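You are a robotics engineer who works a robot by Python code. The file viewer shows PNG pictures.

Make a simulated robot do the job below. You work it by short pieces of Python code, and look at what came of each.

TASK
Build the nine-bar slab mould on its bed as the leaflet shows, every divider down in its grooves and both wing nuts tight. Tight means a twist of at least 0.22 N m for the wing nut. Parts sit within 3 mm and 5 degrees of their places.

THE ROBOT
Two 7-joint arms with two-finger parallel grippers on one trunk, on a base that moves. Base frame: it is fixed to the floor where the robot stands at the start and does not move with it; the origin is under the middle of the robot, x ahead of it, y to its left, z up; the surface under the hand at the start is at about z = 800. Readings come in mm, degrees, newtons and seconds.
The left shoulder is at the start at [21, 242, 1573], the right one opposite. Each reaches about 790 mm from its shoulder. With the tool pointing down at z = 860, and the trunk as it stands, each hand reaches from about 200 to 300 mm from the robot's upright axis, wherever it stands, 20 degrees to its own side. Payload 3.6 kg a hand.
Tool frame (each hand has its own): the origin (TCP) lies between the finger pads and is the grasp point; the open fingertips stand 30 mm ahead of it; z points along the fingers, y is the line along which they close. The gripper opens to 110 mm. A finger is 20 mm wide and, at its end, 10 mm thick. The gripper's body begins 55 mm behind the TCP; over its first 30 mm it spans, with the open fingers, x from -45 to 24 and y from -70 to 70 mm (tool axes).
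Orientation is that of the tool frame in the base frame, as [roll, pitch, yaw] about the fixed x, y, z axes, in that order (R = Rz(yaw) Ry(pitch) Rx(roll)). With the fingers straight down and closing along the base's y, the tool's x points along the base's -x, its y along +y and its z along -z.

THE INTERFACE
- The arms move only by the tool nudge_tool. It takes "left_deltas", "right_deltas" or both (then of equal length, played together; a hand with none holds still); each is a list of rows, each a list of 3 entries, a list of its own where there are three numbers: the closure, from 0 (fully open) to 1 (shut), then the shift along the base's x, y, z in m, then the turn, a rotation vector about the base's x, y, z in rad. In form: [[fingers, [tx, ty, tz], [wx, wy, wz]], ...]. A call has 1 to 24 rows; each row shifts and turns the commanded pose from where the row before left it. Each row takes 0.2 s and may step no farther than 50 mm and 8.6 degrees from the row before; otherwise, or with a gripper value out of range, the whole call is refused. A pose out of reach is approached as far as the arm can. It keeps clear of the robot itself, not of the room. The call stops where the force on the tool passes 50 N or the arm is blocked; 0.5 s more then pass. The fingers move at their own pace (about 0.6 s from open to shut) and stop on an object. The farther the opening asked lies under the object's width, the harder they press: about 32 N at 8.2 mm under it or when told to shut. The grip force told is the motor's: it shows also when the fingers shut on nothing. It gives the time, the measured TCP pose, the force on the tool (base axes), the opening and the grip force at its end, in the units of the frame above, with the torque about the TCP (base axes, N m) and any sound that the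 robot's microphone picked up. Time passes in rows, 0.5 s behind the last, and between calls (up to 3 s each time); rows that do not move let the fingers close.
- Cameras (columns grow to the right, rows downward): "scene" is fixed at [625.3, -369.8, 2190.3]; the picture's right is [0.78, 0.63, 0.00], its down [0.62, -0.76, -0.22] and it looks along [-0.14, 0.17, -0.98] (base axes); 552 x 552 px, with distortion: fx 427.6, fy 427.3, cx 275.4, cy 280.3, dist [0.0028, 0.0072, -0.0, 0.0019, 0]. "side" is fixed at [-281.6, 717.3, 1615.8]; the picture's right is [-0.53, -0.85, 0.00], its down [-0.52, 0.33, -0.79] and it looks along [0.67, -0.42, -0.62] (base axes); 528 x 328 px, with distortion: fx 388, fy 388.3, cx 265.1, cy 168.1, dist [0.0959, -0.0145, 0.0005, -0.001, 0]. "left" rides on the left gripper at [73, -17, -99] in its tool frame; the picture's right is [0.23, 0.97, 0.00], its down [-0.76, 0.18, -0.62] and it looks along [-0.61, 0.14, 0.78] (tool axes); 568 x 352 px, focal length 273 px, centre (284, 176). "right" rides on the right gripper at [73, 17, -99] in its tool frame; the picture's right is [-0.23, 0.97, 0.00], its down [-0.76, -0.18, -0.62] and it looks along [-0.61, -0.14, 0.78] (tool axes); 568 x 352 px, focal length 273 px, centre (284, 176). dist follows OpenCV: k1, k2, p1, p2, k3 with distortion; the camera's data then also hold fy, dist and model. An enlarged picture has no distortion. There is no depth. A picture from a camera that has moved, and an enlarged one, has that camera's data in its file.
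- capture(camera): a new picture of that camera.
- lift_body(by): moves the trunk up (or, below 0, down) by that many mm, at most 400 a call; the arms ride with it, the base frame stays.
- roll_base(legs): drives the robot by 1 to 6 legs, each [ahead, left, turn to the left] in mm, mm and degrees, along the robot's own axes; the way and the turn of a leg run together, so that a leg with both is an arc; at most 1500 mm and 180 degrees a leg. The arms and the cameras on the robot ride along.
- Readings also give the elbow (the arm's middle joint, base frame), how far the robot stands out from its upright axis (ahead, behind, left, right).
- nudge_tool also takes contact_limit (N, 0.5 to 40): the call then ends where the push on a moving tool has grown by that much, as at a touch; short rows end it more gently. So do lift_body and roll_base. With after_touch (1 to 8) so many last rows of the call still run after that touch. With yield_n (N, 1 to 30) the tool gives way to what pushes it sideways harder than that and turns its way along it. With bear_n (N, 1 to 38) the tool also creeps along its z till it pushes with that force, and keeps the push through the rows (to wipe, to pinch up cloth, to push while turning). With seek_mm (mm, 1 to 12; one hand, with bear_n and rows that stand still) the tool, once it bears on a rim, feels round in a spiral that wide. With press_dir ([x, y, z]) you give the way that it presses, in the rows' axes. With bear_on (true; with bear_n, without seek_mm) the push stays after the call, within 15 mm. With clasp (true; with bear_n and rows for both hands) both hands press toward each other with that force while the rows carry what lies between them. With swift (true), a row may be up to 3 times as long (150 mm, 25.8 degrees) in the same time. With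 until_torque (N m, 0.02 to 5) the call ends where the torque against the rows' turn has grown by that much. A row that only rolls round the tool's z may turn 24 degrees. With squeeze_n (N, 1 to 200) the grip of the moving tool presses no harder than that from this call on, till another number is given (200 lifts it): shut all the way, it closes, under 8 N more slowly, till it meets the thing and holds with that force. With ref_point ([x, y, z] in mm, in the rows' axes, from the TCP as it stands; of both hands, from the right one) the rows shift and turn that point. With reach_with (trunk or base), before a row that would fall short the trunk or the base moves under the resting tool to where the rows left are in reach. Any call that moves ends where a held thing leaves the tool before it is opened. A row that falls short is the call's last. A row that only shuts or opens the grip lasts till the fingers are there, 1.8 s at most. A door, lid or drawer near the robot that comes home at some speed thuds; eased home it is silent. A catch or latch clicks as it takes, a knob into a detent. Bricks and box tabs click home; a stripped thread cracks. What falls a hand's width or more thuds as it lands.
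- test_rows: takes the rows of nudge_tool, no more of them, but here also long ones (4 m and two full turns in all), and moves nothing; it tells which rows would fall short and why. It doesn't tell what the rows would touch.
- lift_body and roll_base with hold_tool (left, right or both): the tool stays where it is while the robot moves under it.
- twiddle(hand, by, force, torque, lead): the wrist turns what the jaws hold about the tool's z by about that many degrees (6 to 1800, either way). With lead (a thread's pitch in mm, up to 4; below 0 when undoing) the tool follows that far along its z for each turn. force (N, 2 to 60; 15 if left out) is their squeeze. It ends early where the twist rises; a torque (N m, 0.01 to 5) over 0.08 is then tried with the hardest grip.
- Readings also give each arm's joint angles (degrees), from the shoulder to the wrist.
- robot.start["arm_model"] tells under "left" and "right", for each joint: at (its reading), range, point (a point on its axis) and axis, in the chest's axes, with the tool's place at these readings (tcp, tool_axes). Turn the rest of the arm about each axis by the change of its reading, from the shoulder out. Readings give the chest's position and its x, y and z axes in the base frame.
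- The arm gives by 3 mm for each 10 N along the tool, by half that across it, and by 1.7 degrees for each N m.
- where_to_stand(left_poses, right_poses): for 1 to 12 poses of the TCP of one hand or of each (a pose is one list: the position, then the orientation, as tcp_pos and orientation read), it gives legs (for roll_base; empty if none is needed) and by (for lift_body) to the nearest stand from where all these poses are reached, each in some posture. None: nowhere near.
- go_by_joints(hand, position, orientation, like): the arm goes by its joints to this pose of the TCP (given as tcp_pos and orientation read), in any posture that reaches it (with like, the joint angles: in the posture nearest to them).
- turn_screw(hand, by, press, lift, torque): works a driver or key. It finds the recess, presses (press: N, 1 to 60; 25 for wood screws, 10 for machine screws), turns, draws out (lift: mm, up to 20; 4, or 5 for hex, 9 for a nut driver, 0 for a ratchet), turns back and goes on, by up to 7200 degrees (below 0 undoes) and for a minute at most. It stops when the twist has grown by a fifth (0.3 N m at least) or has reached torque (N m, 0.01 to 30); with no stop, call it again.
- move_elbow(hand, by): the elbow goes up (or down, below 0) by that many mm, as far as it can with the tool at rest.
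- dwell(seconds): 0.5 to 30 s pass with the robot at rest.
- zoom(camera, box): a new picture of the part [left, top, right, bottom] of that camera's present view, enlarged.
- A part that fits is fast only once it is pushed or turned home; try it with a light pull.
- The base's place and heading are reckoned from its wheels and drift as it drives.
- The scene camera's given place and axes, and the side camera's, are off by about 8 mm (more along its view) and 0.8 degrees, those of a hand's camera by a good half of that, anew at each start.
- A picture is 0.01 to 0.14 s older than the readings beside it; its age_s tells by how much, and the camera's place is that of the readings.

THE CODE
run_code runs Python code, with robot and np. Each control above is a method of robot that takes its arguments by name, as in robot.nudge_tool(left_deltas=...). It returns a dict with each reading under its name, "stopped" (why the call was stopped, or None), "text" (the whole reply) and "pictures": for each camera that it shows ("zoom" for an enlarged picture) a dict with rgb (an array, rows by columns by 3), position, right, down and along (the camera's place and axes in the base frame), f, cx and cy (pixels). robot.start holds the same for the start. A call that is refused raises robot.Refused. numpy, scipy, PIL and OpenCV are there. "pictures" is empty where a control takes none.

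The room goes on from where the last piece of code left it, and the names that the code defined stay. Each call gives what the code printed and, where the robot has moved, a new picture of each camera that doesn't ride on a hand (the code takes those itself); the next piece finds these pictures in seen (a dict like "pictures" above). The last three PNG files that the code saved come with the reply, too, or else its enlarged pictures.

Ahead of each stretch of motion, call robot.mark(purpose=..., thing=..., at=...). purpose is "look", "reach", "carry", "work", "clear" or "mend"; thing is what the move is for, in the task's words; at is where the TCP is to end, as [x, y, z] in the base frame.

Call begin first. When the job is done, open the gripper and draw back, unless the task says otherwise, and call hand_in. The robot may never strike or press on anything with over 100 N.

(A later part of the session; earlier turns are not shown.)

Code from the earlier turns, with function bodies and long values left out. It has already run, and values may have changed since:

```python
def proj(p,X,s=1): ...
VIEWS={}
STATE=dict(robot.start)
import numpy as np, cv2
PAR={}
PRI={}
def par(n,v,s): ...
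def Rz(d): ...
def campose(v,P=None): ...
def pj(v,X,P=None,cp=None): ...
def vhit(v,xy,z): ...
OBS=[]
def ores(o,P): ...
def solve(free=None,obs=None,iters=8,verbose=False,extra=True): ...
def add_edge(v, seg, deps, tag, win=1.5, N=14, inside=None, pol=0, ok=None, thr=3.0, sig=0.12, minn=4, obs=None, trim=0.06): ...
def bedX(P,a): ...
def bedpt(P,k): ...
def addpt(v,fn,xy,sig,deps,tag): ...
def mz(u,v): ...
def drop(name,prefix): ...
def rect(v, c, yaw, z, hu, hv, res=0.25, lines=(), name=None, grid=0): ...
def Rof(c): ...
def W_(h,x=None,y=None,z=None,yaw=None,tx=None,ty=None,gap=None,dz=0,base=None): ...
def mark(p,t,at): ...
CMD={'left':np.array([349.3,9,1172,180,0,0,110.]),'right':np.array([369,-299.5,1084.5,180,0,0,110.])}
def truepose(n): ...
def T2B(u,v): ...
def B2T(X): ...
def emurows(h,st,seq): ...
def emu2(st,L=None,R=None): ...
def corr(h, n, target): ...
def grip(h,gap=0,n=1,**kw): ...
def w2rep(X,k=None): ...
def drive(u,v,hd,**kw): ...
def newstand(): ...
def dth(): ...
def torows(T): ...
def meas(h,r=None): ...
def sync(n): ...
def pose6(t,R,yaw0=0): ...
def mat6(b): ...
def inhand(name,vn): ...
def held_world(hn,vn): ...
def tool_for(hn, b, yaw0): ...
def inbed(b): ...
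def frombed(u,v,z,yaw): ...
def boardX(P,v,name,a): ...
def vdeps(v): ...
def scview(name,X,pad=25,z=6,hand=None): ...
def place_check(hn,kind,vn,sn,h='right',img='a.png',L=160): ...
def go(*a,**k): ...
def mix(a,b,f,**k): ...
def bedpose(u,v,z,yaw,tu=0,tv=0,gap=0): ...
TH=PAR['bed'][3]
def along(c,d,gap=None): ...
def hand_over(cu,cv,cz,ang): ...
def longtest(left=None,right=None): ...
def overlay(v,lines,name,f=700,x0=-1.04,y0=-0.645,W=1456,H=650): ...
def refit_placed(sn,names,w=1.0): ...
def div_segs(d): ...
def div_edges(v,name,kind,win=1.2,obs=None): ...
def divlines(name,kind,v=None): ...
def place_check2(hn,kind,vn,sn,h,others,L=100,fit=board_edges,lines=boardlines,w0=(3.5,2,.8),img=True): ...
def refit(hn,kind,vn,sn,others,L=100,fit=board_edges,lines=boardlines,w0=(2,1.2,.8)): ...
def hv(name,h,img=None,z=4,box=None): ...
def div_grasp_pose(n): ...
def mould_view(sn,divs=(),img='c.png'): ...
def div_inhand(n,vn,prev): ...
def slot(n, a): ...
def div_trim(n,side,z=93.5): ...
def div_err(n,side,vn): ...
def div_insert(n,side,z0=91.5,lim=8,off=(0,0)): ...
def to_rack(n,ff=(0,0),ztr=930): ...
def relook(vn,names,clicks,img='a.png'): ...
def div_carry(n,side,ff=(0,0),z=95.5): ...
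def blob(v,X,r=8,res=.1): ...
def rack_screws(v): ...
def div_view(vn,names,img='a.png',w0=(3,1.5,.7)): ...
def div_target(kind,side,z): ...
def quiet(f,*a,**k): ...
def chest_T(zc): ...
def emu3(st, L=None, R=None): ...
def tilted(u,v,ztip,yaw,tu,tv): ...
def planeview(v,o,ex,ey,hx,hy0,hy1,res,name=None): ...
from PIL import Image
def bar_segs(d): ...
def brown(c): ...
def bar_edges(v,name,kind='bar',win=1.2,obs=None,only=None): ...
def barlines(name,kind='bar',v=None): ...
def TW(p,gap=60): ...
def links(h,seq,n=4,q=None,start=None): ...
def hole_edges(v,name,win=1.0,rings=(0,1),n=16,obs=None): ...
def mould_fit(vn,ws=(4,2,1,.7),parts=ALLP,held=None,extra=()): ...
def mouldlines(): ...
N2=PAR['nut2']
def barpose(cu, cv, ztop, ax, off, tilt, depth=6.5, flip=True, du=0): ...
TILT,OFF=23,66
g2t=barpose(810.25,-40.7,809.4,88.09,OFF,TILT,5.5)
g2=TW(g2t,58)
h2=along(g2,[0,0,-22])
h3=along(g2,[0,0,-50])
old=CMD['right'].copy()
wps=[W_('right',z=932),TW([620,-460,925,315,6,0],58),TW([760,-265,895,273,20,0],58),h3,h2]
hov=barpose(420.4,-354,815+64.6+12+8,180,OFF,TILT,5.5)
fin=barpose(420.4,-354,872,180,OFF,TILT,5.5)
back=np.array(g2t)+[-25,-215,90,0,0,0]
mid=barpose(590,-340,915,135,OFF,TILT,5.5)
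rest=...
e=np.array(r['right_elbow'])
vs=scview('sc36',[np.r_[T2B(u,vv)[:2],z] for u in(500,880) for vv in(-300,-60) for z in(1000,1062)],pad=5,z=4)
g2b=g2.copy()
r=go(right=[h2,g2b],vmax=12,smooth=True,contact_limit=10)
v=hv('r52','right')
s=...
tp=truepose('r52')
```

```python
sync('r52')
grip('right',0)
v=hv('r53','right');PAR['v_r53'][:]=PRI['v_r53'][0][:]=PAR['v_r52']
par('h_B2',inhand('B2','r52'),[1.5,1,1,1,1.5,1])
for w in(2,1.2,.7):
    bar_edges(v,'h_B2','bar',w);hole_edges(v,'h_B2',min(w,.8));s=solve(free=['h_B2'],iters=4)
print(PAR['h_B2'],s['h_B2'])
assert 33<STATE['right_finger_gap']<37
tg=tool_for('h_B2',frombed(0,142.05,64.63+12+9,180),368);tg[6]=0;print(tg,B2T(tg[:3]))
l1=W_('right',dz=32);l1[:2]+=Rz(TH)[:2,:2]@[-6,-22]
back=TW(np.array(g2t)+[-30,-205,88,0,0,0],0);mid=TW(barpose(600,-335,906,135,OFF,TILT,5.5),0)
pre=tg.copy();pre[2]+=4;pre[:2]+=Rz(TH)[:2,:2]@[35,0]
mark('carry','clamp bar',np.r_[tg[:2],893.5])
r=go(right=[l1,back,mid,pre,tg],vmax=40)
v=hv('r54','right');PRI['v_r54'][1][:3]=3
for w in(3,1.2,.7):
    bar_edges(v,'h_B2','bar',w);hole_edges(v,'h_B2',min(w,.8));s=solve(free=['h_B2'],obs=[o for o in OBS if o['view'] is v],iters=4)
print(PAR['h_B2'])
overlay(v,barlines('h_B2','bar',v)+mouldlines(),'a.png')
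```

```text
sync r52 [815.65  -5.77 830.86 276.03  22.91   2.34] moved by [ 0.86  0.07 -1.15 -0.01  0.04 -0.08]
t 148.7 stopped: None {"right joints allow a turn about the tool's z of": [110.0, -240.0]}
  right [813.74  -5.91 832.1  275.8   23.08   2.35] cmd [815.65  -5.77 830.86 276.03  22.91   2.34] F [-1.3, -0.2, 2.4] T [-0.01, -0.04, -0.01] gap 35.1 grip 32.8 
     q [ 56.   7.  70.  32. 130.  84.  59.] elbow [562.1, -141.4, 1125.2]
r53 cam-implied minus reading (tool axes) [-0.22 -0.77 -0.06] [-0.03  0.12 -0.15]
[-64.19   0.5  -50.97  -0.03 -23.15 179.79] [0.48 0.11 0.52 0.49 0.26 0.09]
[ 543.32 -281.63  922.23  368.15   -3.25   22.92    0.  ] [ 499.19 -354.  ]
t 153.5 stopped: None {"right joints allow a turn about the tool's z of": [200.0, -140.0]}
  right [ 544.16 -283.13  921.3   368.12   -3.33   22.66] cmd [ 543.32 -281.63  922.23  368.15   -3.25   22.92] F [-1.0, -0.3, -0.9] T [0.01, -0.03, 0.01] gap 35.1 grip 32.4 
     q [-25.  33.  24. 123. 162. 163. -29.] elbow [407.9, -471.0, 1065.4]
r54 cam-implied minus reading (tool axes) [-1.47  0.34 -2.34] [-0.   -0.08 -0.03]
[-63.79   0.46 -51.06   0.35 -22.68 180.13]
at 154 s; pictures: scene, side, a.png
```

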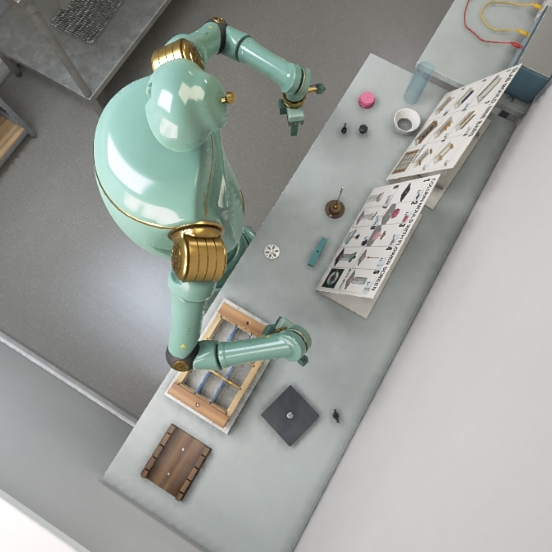

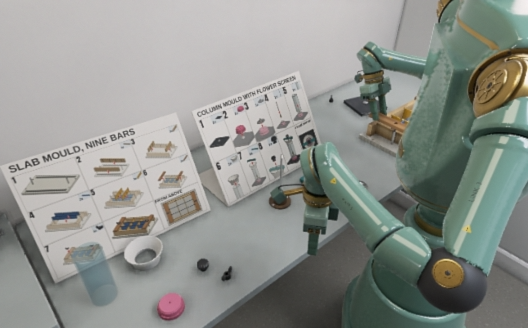

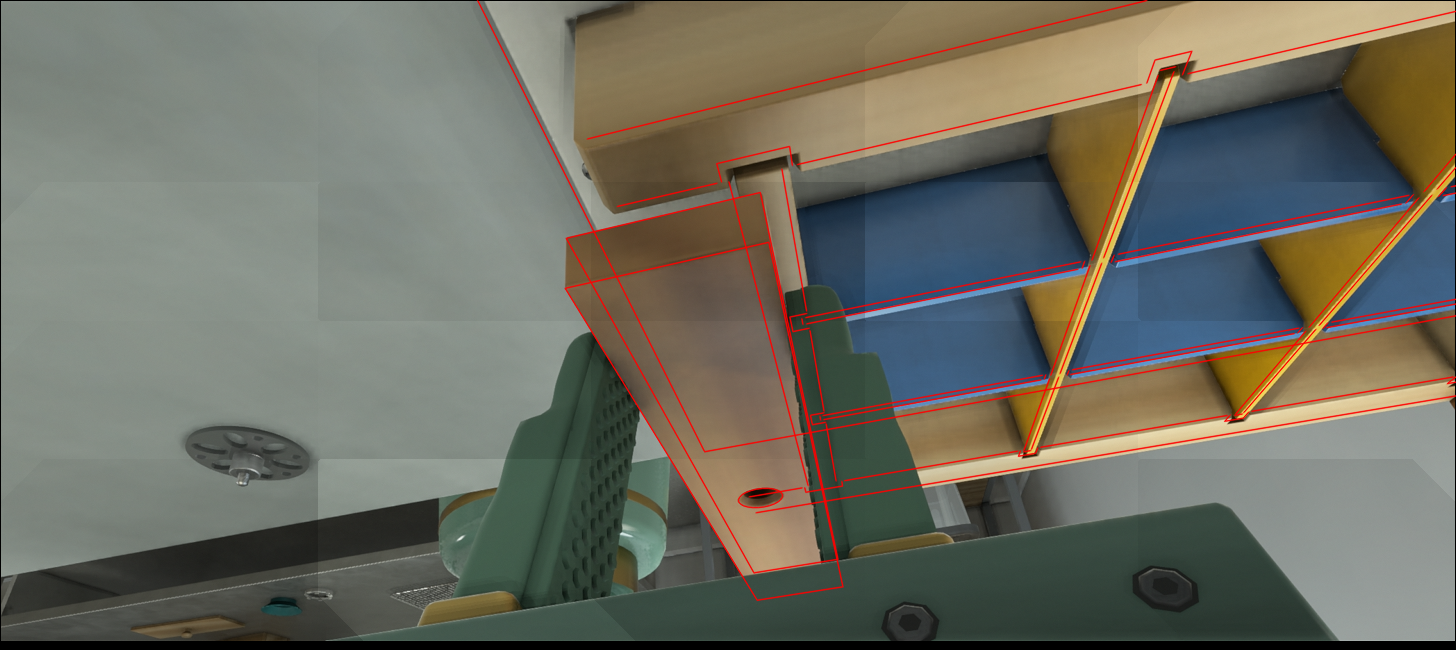

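```python
v=VIEWS['r54']
def resid(vn):
    OO=[o for o in OBS if o['view']['name']==vn and o['n'] is not None and ':h' not in o['tag']]
    print(' '.join('%s %.2f(%d)'%(o['tag'],(ores(o,PAR)*o['sig']*o['D']).mean(),len(o['xy'])) for o in OO))
q0=pj(v,bedpt(PAR,'cFL'));
addpt(v,lambda P,v:boardX(P,v,'q3',[0,0,0]),mz(1080,320),1e3,['q3'],'none');drop('r54','none')
PAR['v_r54'][:3]+=[2,0,-1]
s=mould_fit('r54',ws=(4,3,2,1,.7),held='h_B2');resid('r54')
hw=held_world('h_B2','r54');print(PAR['v_r54'],s['v_r54'],PAR['h_B2'],'in bed',inbed(hw))
vs=scview('sc37',[hw[:3]+Rz(hw[5])@[s_*105,t*25,0] for s_ in(1,-1) for t in(1,-1)],hand='r54')
overlay(v,barlines('h_B2','bar',v)+mouldlines(),'a.png')
rect(vs,hw,hw[5]+90,hw[2],30,115,.17,barlines('h_B2','bar',vs),'b.png',10);
```

```text
bed_cNLcFL -0.08(8) pA:back0 0.04(11) pA:back1 0.03(7) pA:nf1 -0.18(5) pA:na1 -0.15(5) pA:nb1 0.05(5) pA:nf2 -0.21(5) pA:na2 -0.08(5) pA:nb2 -0.03(5) pA:nb3 -0.21(5) pB:front0 0.14(14) pB:front1 0.07(10) pB:front2 0.05(6) pB:nf0 0.07(5) pB:na0 0.11(3) pB:nb0 0.13(5) pB:nf1 0.04(5) pB:na1 0.10(5) pB:nb1 0.01(5) pL:front2 -0.07(10) q1:p0 0.11(10) q1:eb0 0.13(4) q1:p1 0.06(12) q1:m1 -0.11(6) q1:ea1 0.03(4) q1:eb1 0.11(4) q1:ea2 -0.04(4) q2:p0 0.00(8) q2:m0 -0.13(8) q2:eb0 0.03(4) q2:p1 -0.04(12) q2:m1 -0.12(12) q2:ea1 0.05(4) q2:eb1 0.02(4) q2:p2 0.03(5) q2:m2 -0.09(6) q2:ea2 -0.11(3) q3:p0 0.09(12) q3:m0 -0.10(9) q3:ea0 -0.13(4) q3:p1 0.02(12) q3:m1 -0.04(12) q3:p2 -0.01(12) q3:m2 0.05(12) q3:eb2 -0.01(4) q4:p0 -0.04(12) q4:m0 -0.03(12) q4:p1 -0.04(12) q4:m1 -0.02(12) h_B2:s0b 0.18(4) h_B2:s2t 0.01(10) h_B2:s3t 0.02(9) h_B2:e0b -0.04(7)
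[ 2.28  1.93 -1.34 -0.01 -0.13  0.09] [0.07 0.04 0.07 0.02 0.02 0.02] [-63.71   0.42 -50.68  -0.   -22.66 180.02] in bed [  3.61 141.59  84.34  -0.12   0.15 180.33]
at 154 s; pictures: a.png, b.png
```

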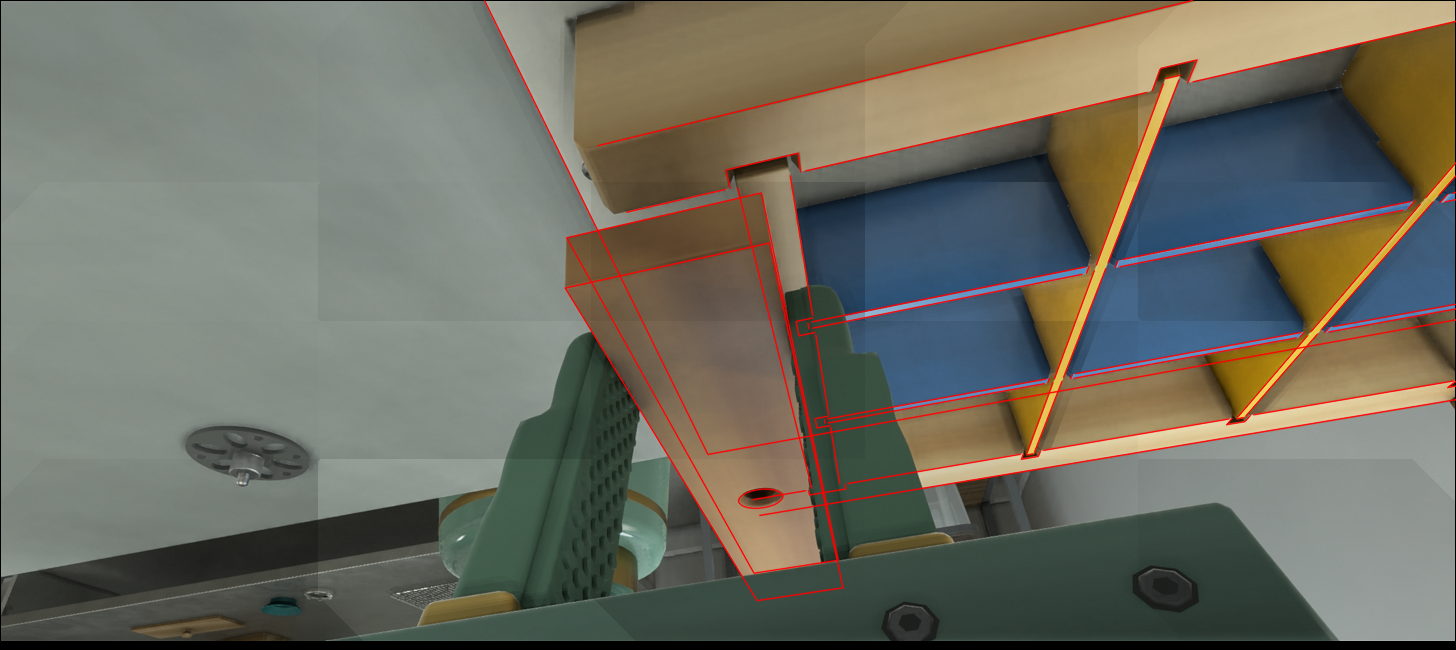

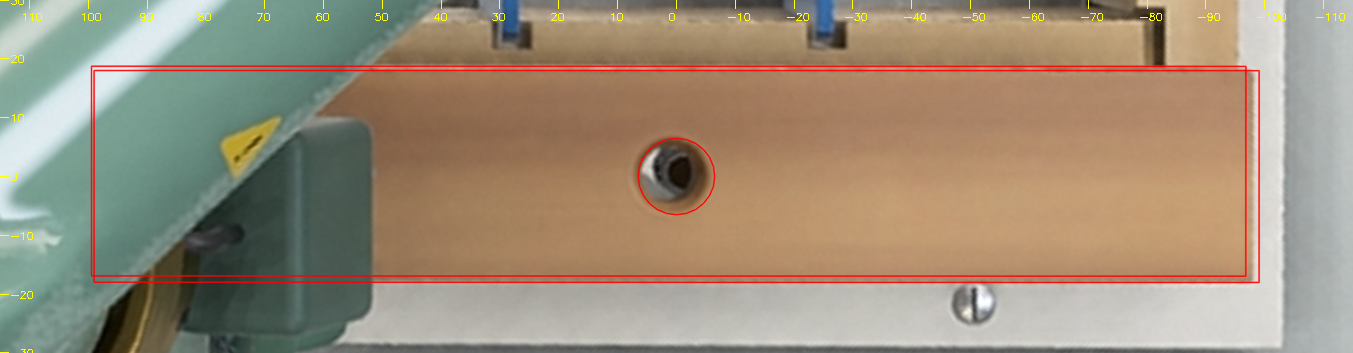

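```python
vs=VIEWS['sc37']
for w in(2.2,1,.7):
    bar_edges(vs,'h_B2','bar',w);hole_edges(vs,'h_B2',min(w,1));s=solve(free=['h_B2','bar'],obs=[o for o in OBS if o['view']['name'] in('sc37','r54')],iters=4)
hw=held_world('h_B2','r54');print(PAR['bar'],PAR['h_B2'],'in bed',inbed(hw));resid('sc37')
assert abs(inbed(hw)[0]-4)<1.5
sync('r54')
a1=tool_for('h_B2',frombed(0,142.05,64.63+12+4,180),368);a2=tool_for('h_B2',frombed(0,142.05,57-2.2,180),368)
r=go(right=[a1,a2],vmax=4,smooth=False,contact_limit=5)
v=hv('r55','right');s=mould_fit('r55',ws=(2.5,1.5,.7))
for w in(2.5,1.2,.7):
    bar_edges(v,'h_B2','bar',w);hole_edges(v,'h_B2',min(w,.8));s=solve(free=['h_B2'],obs=[o for o in OBS if o['view'] is v],iters=4)
hw=held_world('h_B2','r55');print(PAR['h_B2'],'in bed',inbed(hw))
overlay(v,barlines('h_B2','bar',v)+mouldlines(),'a.png')
```

```text
[97.69 17.94 14.46] [-64.31   0.53 -51.51   0.79 -23.   180.08] in bed [  2.74 141.69  83.8    0.65  -0.19 180.24]
h_B2:s2t 0.11(7) h_B2:s3t 0.05(14) h_B2:e1t 0.30(8)
sync r54 [ 546.25 -281.4   921.32  368.23   -3.38   22.56] moved by [ 2.92  0.23 -0.91  0.07 -0.14 -0.36]
t 155.9 stopped: stopped in row 8 (right hand): the force on the tool changed by as much as was asked; the commanded pose now lies on the row's line, as far along as the tool got {"right joints allow a turn about the tool's z of": [200.0, -140.0], 'stopped in row 8 (right hand)': "the force on the tool changed by as much as was asked; the commanded pose now lies on the row's line, as far along as the tool got"}
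  right [ 539.96 -281.73  893.8   367.97   -3.96   22.87] cmd [ 543.57 -281.49  892.06  367.86   -3.93   22.68] F [-0.2, 0.2, 1.2] T [0.04, -0.04, 0.02] gap 35.1 grip 32.4 
     q [-24.  29.  22. 119. 160. 159. -30.] elbow [393.8, -457.3, 1052.8]
r55 cam-implied minus reading (tool axes) [-0.98  2.02 -0.77] [-0.02  0.02 -0.08]
[-64.76   0.67 -51.89   1.02 -22.65 180.24] in bed [ -1.94 142.18  56.36   0.21   0.4  180.35]
at 156 s; pictures: scene, side, a.png
```

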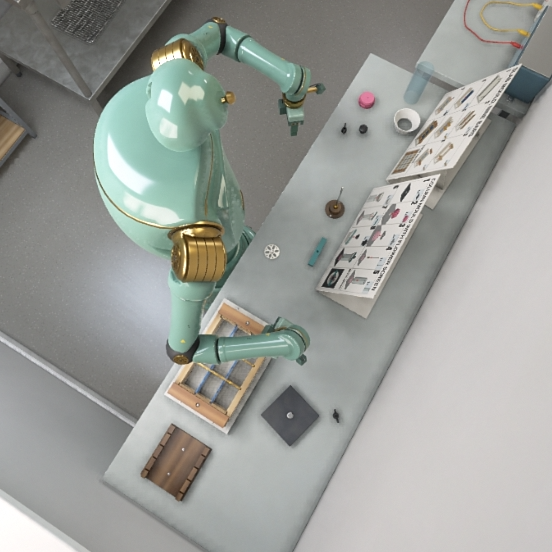

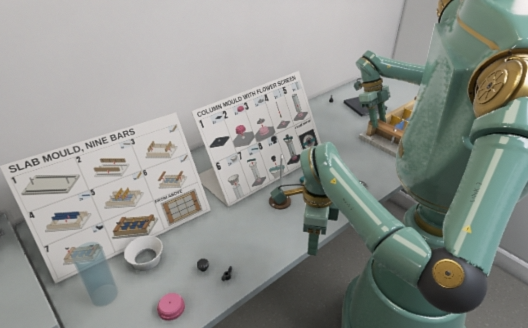

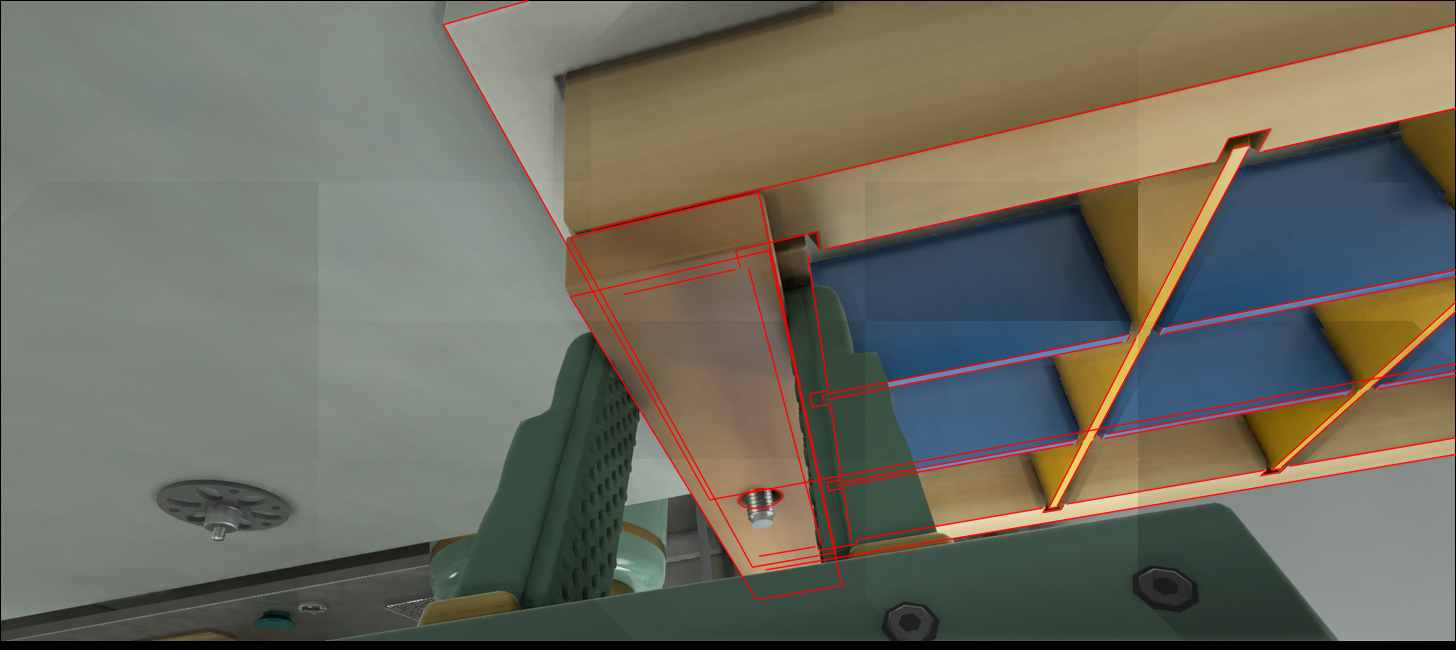

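```python
PAR['bar'][:]=[98.7,18,12];PAR['h_B2'][:]=[-63.71,.42,-50.68,0,-22.66,180.02]
for w in(1.5,1,.7):
    bar_edges(v,'h_B2','bar',w);hole_edges(v,'h_B2',min(w,.8));s=solve(free=['h_B2'],obs=[o for o in OBS if o['view'] is v],iters=4)
hw=held_world('h_B2','r55');print(PAR['h_B2'],'in bed',inbed(hw))
S=bedX(PAR,[0,142.05,57])[0];o=campose(v)[0];d=S-o;d[2]=0;d/=np.linalg.norm(d);ex=np.array([d[1],-d[0],0])
q=proj(robot.capture(camera='right')['pictures']['right'],S[None]+[0,0,4])[0] if False else None
im=planeview(v,S,ex,np.array([0,0,1.]),12,-8,14,.03,'a.png')
P=T2B(800.5,-456);N1=np.r_[P[:2],811.5]
vn=scview('sc38',[N1+[a,b_,0] for a in(-40,40) for b_ in(-40,40)],pad=5,z=8)
rect(vn,N1,TH,811.5,30,35,.08,(),'b.png',5)
print(B2T(campose(vn)[0]),campose(vn)[0],B2T(o),o)
p=robot.zoom(camera='side',box=[205,255,250,290])['pictures']['zoom']
Image.fromarray(p['rgb']).resize((p['rgb'].shape[1]*2,p['rgb'].shape[0]*2),Image.LANCZOS).save('c.png')
```

```text
[-64.81   0.66 -51.96   0.79 -22.63 180.21] in bed [ -2.01 142.17  56.31  -0.02   0.41 180.36]
[ 574.38 -449.36] [ 630.96 -365.68 2198.58] [ 605.5  -372.67] [ 651.19 -285.43  956.73]
at 156 s; pictures: a.png, b.png, c.png
```

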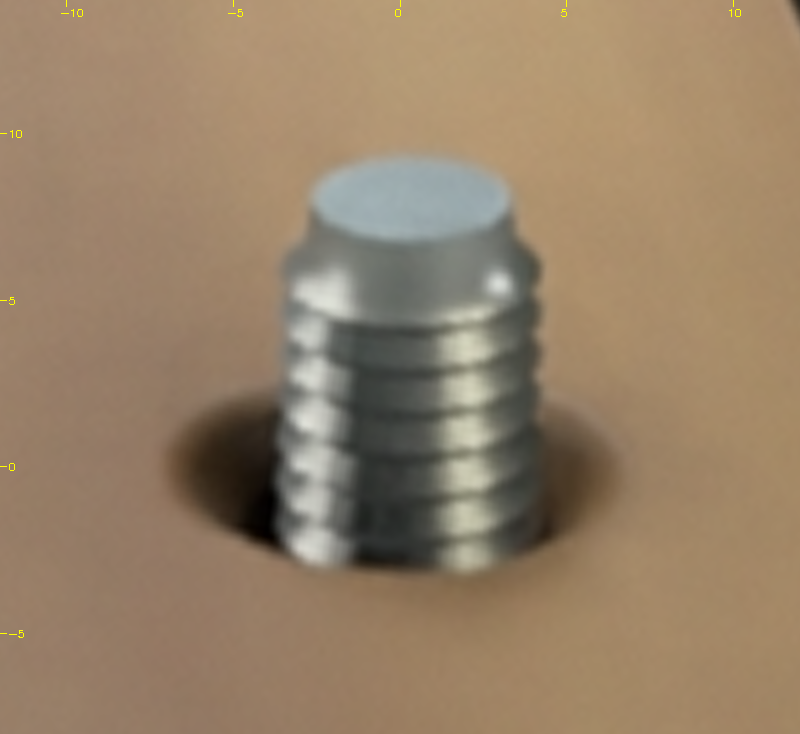

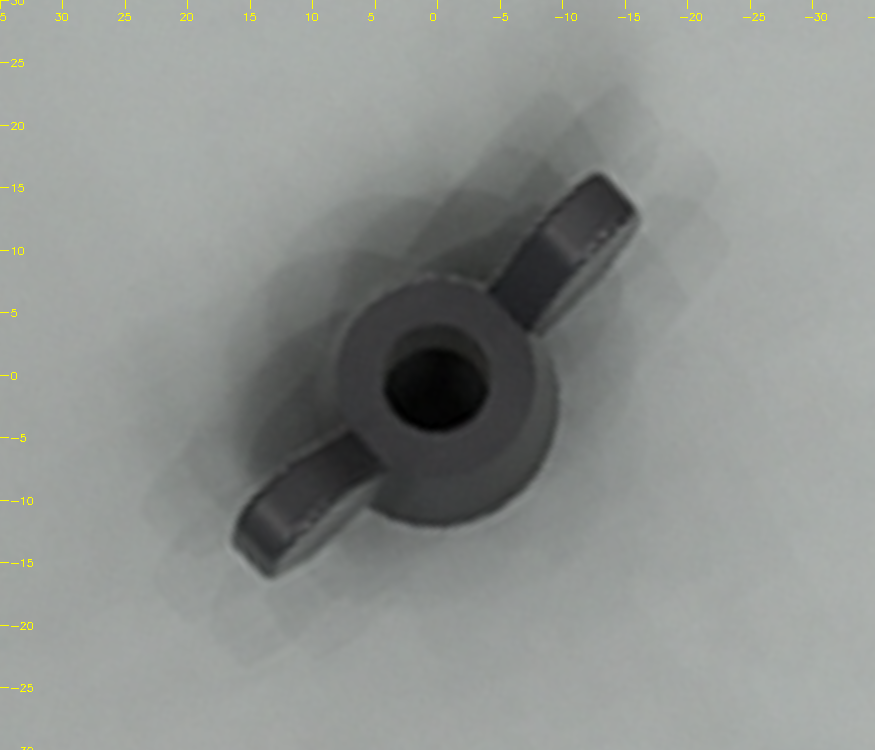

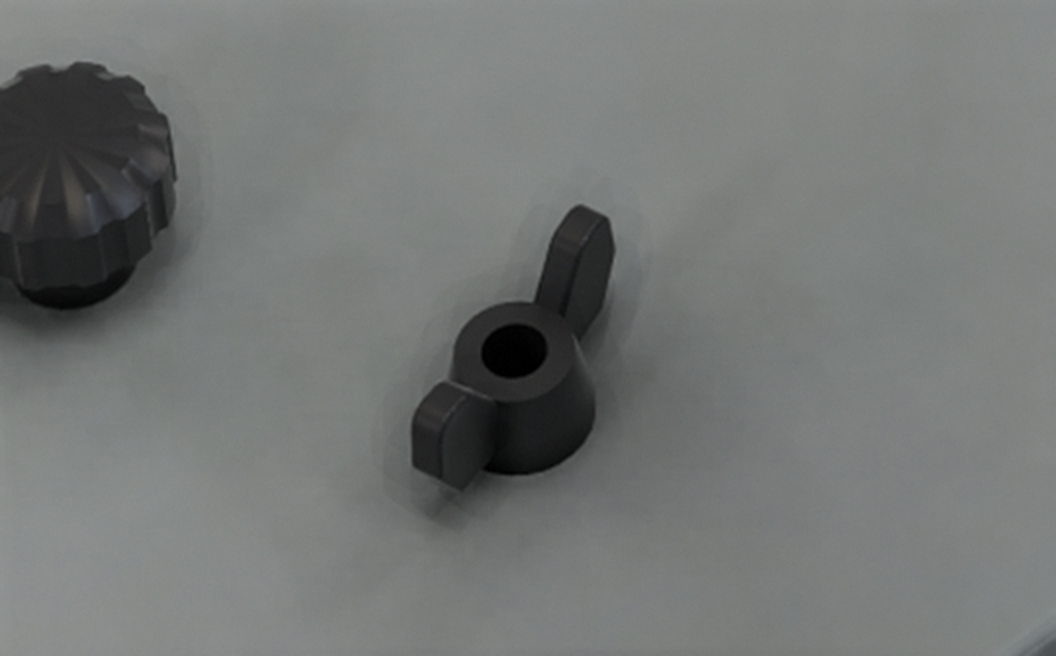

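```python
par('nut',[4.2,8,10,13.3],[.15,.2,.2,.6])
def circ_edges(v,name,ri,zi,angs,win,tag,ok=None,obs=None,thr=1.5,sig=.15):
    cnt=0
    for i,a in enumerate(angs):
        a=np.radians(a);e=np.array([np.cos(a),np.sin(a),0]);t=np.array([-e[1],e[0],0])
        def seg(P,v,e=e,t=t):
            c=e*P['nut'][ri]+[0,0,P['nut'][3]*zi];return boardX(P,v,name,[c-.35*t,c+.35*t])
        ins=boardX(PAR,v,name,-e)[0]-boardX(PAR,v,name,[0,0,0])[0]
        cnt+=add_edge(v,seg,[name,'nut'],name+':h%s_%d'%(tag,i),win,3,ins,ok=ok,thr=thr,trim=0,sig=sig,minn=2,obs=obs) or 0
    return cnt
def nut_edges(v,name,win=1.,obs=None):
    if obs is None: drop(v['name'],name+':')
    t,R=boardX(PAR,v,name,[0,0,0])[0],(boardX(PAR,v,name,np.eye(3))-boardX(PAR,v,name,[0,0,0])).T
    d=R.T@(campose(v)[0]-t);az=np.degrees(np.arctan2(d[1],d[0]))
    dark=lambda a,b_:np.mean(a)<np.mean(b_)
    notw=lambda a,m:abs((a+90)%180-90)>m
    grey=lambda a,b_:np.mean(a)<np.mean(b_)*.8 and not(b_[1]>b_[0]*1.25)
    return [circ_edges(v,name,0,1,np.arange(0,360,20),min(win,1.5),'b',dark,obs),
            circ_edges(v,name,2,0,[a for a in az+np.arange(-80,81,10) if notw(a,25)],win,'o',grey,obs),
            circ_edges(v,name,1,1,[a for a in az+180+np.arange(-60,61,10) if notw(a,28)],min(win,1),'t',grey,obs)]
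WING=np.array([[8,3.5],[20.5,11.5],[21,19],[19,22],[15,21.5],[8,13.3]])
def nutlines(name,v=None):
    r0,r1,r2,h=PAR['nut'];a=np.linspace(0,2*np.pi,33);C=lambda r,z:np.c_[r*np.cos(a),r*np.sin(a),z+0*a]
    return [boardX(PAR,v,name,X) for X in [C(r0,h),C(r1,h),C(r2,0)]+[np.c_[s*WING[:,0],t+0*WING[:,0],WING[:,1]] for s in(1,-1) for t in(2.2,-2.2)]]
par('N1',[N1[0],N1[1],797.5,0,0,316+TH],[3,3,1e-6,1e-6,1e-6,1e-6]);par('N2',[N2[0],N2[1],797.5,0,0,107+TH],[3,3,1e-6,1e-6,1e-6,1e-6])
for w in(1.2,.6):
    print(nut_edges(VIEWS['sc38'],'N1',w),nut_edges(VIEWS['sc35'],'N2',w));s=solve(free=['N1','N2','nut'],iters=4)
print(PAR['nut'],s['nut'],PAR['N1'],PAR['N2'],B2T(PAR['N1'][:3]),B2T(PAR['N2'][:3]))
Image.fromarray(np.hstack([rect(VIEWS[vn_],PAR[n],TH,811,28,28,.08,nutlines(n),None,5) for vn_,n in(('sc38','N1'),('sc35','N2'))])).save('a.png')
sync('r55')
gR=np.r_[PAR['N1'][:2],831,316+TH,0,0,40];gL=np.r_[PAR['N2'][:2],831,107+TH,0,0,40]
old=CMD['right'].copy();CMD['right'][6]=48
Rw=[along(CMD['right'],[0,0,-30],56),TW([620,-385,915,345,0,12],50),TW([775,-450,885,318],42),W_('right',base=gR,z=862),W_('right',base=gR,z=840)]
Lw=[TW([320,400,915,95],46),W_('left',base=gL,z=868),W_('left',base=gL,z=842)]
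go(left=Lw,right=Rw,test=True);CMD['right'][:]=old
links('left',Lw)
```

```text
[53, 33, 18] [54, 36, 21]
[53, 33, 18] [54, 36, 21]
[ 4.19  7.86  9.89 13.16] [0.02 0.04 0.05 0.17] [ 855.69 -340.96  797.5     0.      0.    323.94] [283.7  473.53 797.5    0.     0.   114.94] [ 800.36 -455.93] [346.42 429.79]
sync r55 [ 542.18 -281.35  893.73  368.09   -4.04   22.7 ] moved by [ 2.22  0.37 -0.07  0.12 -0.08 -0.17]
TEST 12 every row is in reach
[320. 400. 915.] q [  42.   33.  -38.   77.   85. -116.  -63.] e 0 elbow [  49.  297. 1103.] wrist [ 320.  400. 1105.]
[346. 430. 868.] q [  48.   25.  -38.   54.   74. -102.  -68.] e 0 elbow [ 101.  284. 1108.] wrist [ 346.  430. 1058.]
[346. 430. 842.] q [ 48.  23. -39.  47.  71. -95. -73.] e 0 elbow [ 111.  278. 1106.] wrist [ 346.  430. 1032.]
at 156 s; pictures: scene, side, a.png
```

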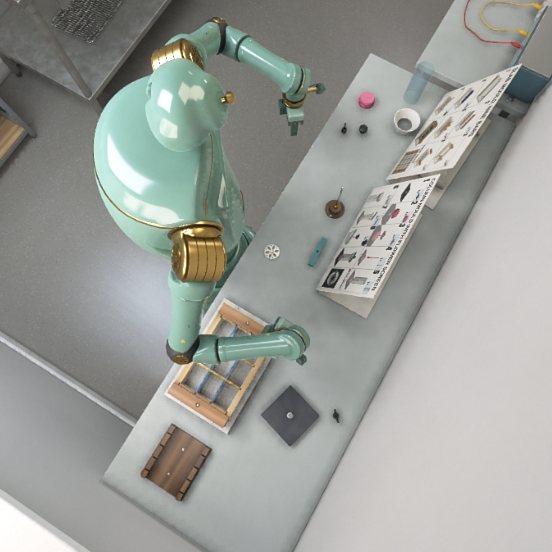

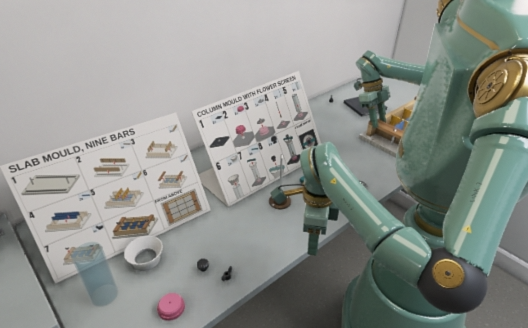

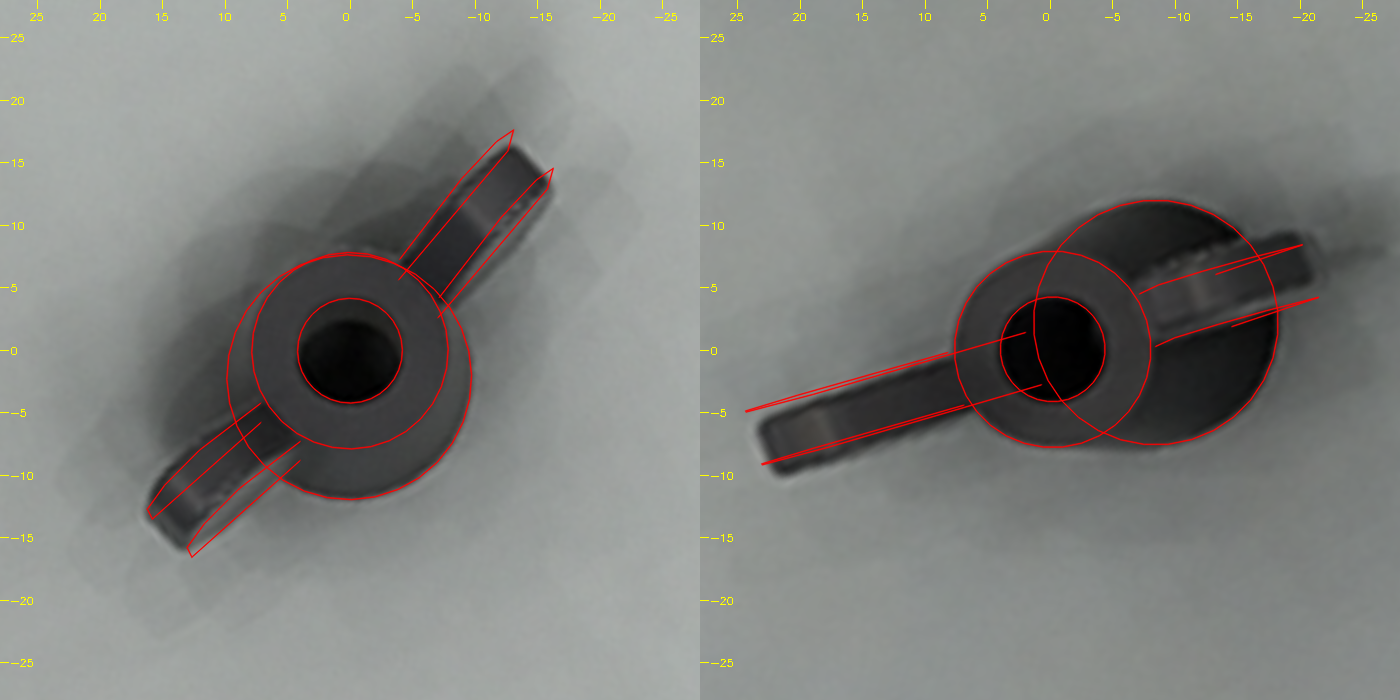

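```python
for n,y in(('N1',315),('N2',109.5)): PAR[n][5]=PRI[n][0][5]=y+TH
gR[3]=PAR['N1'][5];gL[3]=PAR['N2'][5]
WING[:,0]=[8,20.5,20.2,18.3,15,8]
mark('clear','clamp bar',along(CMD['right'],[0,0,-30])[:3])
grip('right',46)
Rw=[along(CMD['right'],[0,0,-30],54),TW([620,-385,915,345,0,12],50),TW([775,-450,885,317],42),W_('right',base=gR,z=862),W_('right',base=gR,z=841)]
Lw=[TW([320,400,915,97],46),W_('left',base=gL,z=868),W_('left',base=gL,z=843)]
mark('reach','wing nut',gR[:3])
r=go(left=Lw,right=Rw,vmax=40)
v=hv('r56','right');overlay(v,nutlines('N1')+mouldlines(),'a.png')
v=hv('l15','left');overlay(v,nutlines('N2'),'b.png')
vs=scview('sc39',bedX(PAR,[[s*116,t*178,50] for s in(1,-1) for t in(1,-1)]),pad=5)
rect(vs,PAR['bed'],PAR['bed'][3],PAR['bed'][2]+57,120,185,.28,(),'c.png',20);
```

```text
t 156.4 stopped: None {"right joints allow a turn about the tool's z of": [200.0, -140.0]}
  right [ 539.06 -281.33  895.3   368.07   -4.     22.86] cmd [ 542.18 -281.35  893.73  368.09   -4.04   22.7 ] F [-0.1, 0.6, 0.0] T [-0.04, -0.03, -0.02] gap 45.8 grip 0.1 
     q [-24.  29.  22. 119. 160. 159. -30.] elbow [393.8, -457.3, 1052.8]
t 159.7 stopped: None {"left joints allow a turn about the tool's z of": [100.0, -290.0], "right joints allow a turn about the tool's z of": [180.0, -170.0]}
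  left [284.51 471.16 843.1  117.7   -0.05   0.31] cmd [283.7  473.53 843.   117.44   0.     0.  ] F [-0.5, 0.6, 0.9] T [0.01, 0.0, 0.01] gap 40.3 grip 0.1 
     q [ 47.  23. -39.  49.  70. -96. -69.] elbow [69.1, 287.8, 1103.4]
  right [ 854.56 -340.8   841.    322.7    -0.14   -0.02] cmd [ 855.69 -340.96  841.    322.94    0.      0.  ] F [0.9, -0.7, -0.4] T [0.03, 0.04, 0.03] gap 40.9 grip 0.0 
     q [ 34.  31.  52.  43. 141. 102.  -5.] elbow [574.8, -293.5, 1088.9]
r56 cam-implied minus reading (tool axes) [ 0.17 -1.01 -0.75] [ 0.02 -0.16 -0.13]
l15 cam-implied minus reading (tool axes) [ 0.47 -1.09 -1.91] [-0.02 -0.02  0.07]
at 160 s; pictures: scene, side, a.png, b.png, c.png
```

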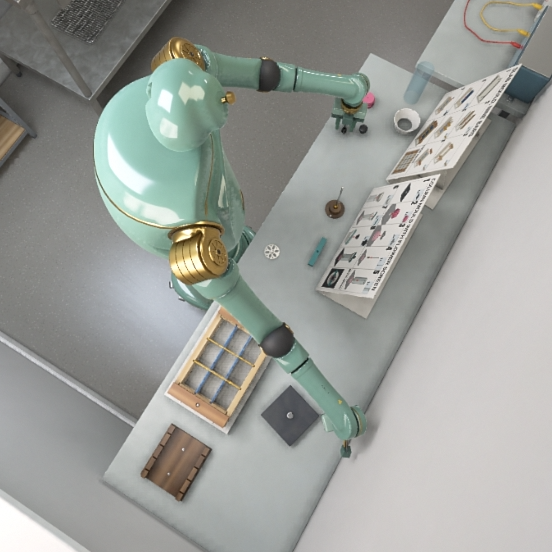

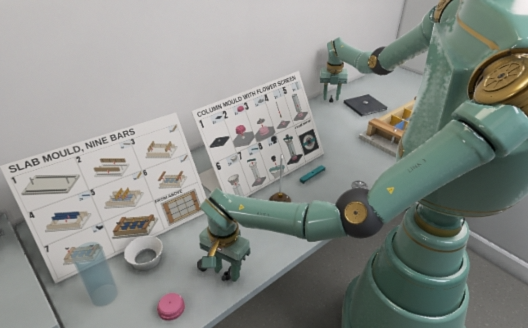

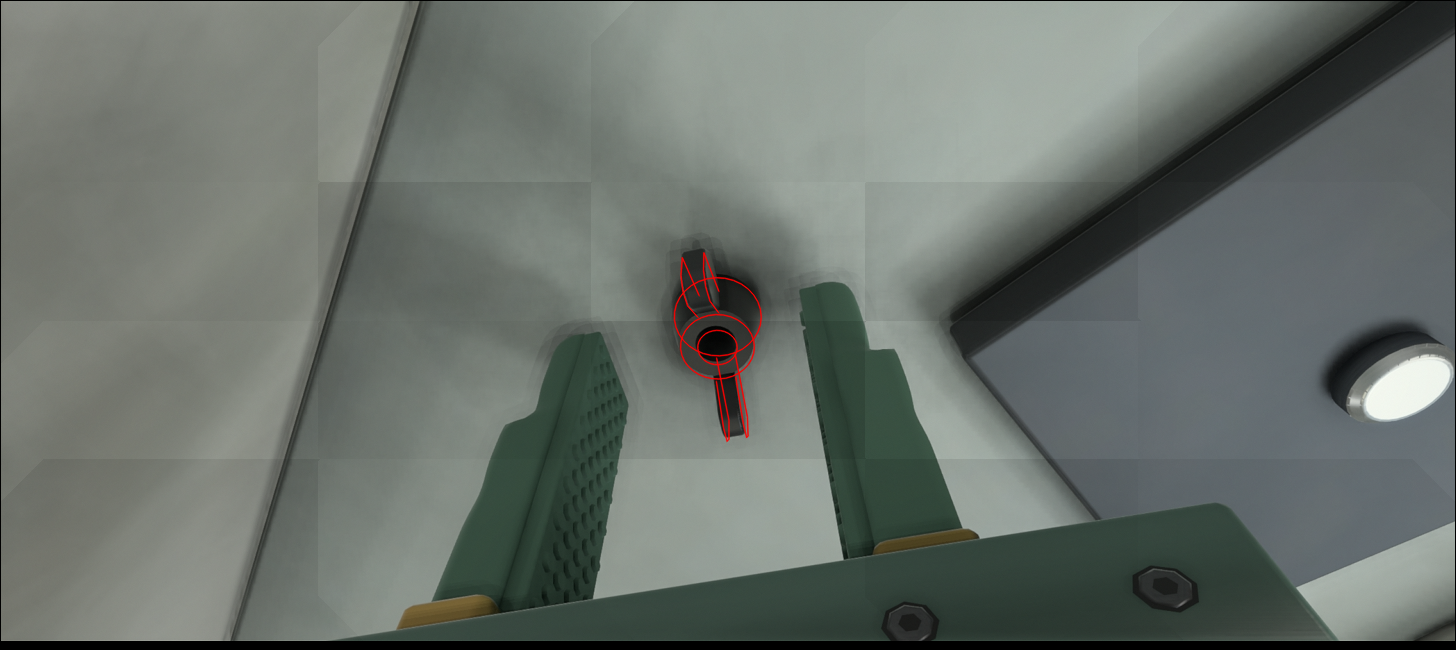

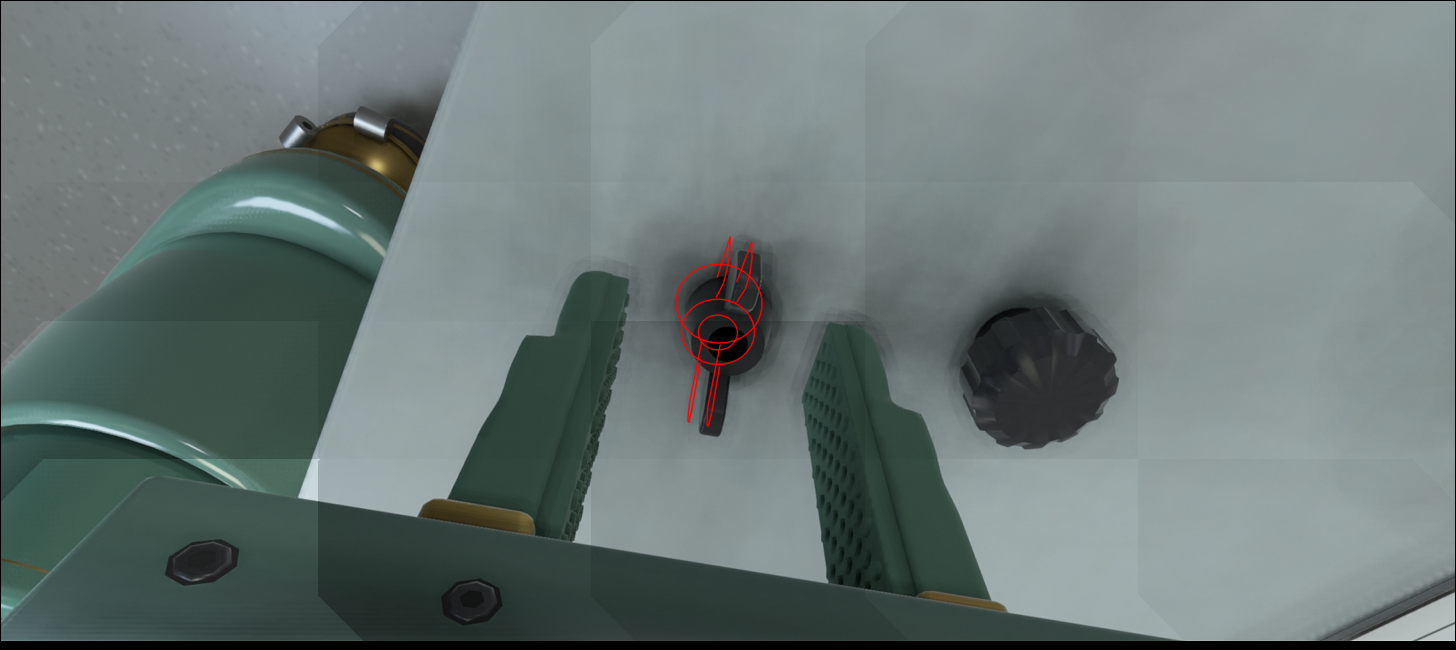

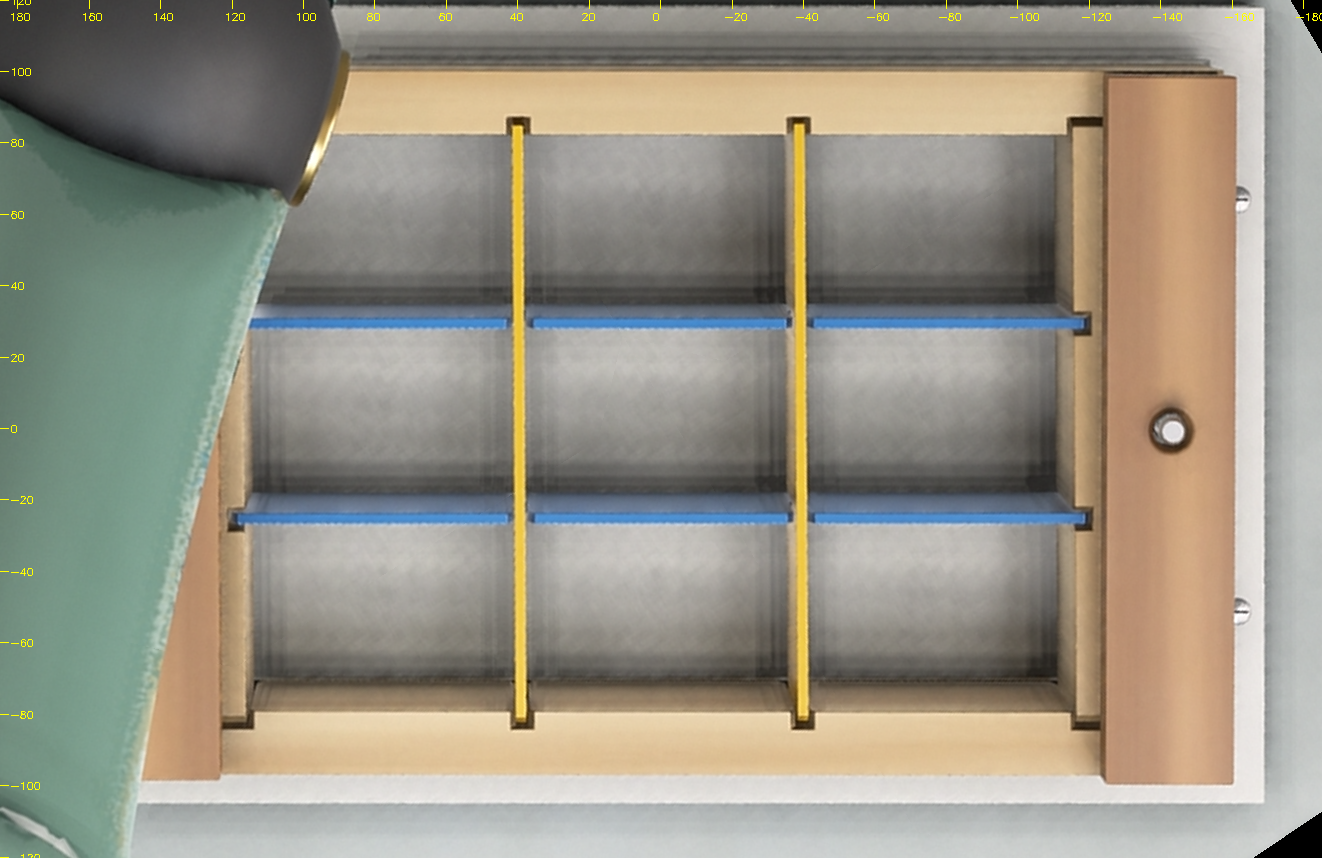

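```python
def nut_fit(vn,name,click=None,free=None,ws=(1.2,.7,.5)):
    v=VIEWS[vn];free=free or ['v_'+vn]
    if click is not None:
        addpt(v,lambda P,v:boardX(P,v,name,[0,0,P['nut'][3]]),mz(*click),.7/700,[name],'clk');solve(free=free,iters=4);drop(vn,'clk')
    for w in ws:
        c=nut_edges(v,name,w);s=solve(free=free,iters=4)
    print(vn,c,[(k,PAR[k],s[k]) for k in free]);return s
PRI['v_r56'][1][:3]=2;PRI['v_l15'][1][:3]=3
nut_fit('r56','N1',(716,344));nut_fit('l15','N2',(728,344))
print(truepose('r56'),inhand('N1','r56'));print(truepose('l15'),inhand('N2','l15'))
print('colb pred',(pj(VIEWS['r56'],PAR['colb'][None])[0]-[-1.04,-.645])*700)
print('table edge',[B2T(vhit(VIEWS['l15'],mz(*p),797.5)).round(1) for p in [(479,2),(299,497)]],'back edge',[B2T(vhit(VIEWS['r56'],mz(*p),797.5)).round(1) for p in [(423,2),(236,638)]])
Image.fromarray(np.hstack([rect(VIEWS[vn_],PAR[n],PAR[n][5],811,30,22,.07,nutlines(n),None,5) for vn_,n in(('r56','N1'),('l15','N2'))])).save('a.png')
vs=scview('sc40',[np.r_[T2B(u,vv)[:2],797] for u in(260,290) for vv in(60,330)],pad=5,z=5)
rect(vs,T2B(275,200),TH,797.5,12,130,.2,(),'b.png',10);
```

```text
r56 [54, 20, 18] [('v_r56', array([ 0.71,  2.06, -1.48, -0.03, -0.01, -0.  ]), array([0.12, 0.14, 0.3 , 0.07, 0.07, 0.07]))]
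l15 [54, 26, 21] [('v_l15', array([-3.01,  2.04, -2.24,  0.03,  0.02, -0.  ]), array([0.11, 0.13, 0.28, 0.07, 0.07, 0.07]))]
[ 855.65 -338.4   839.9   322.77   -0.12    0.02] [  1.54  -1.94 -42.4    0.11   0.05   0.18]
[281.97 473.71 841.81 117.67  -0.02   0.32] [ -1.06  -1.68 -44.3   -0.29   0.13  -0.23]
colb pred [1405.14  383.51]
table edge [array([276.6, 457. ]), array([276.1, 317.4])] back edge [array([ 874.1, -480.2]), array([ 873.4, -271.7])]
at 160 s; pictures: a.png, b.png
```

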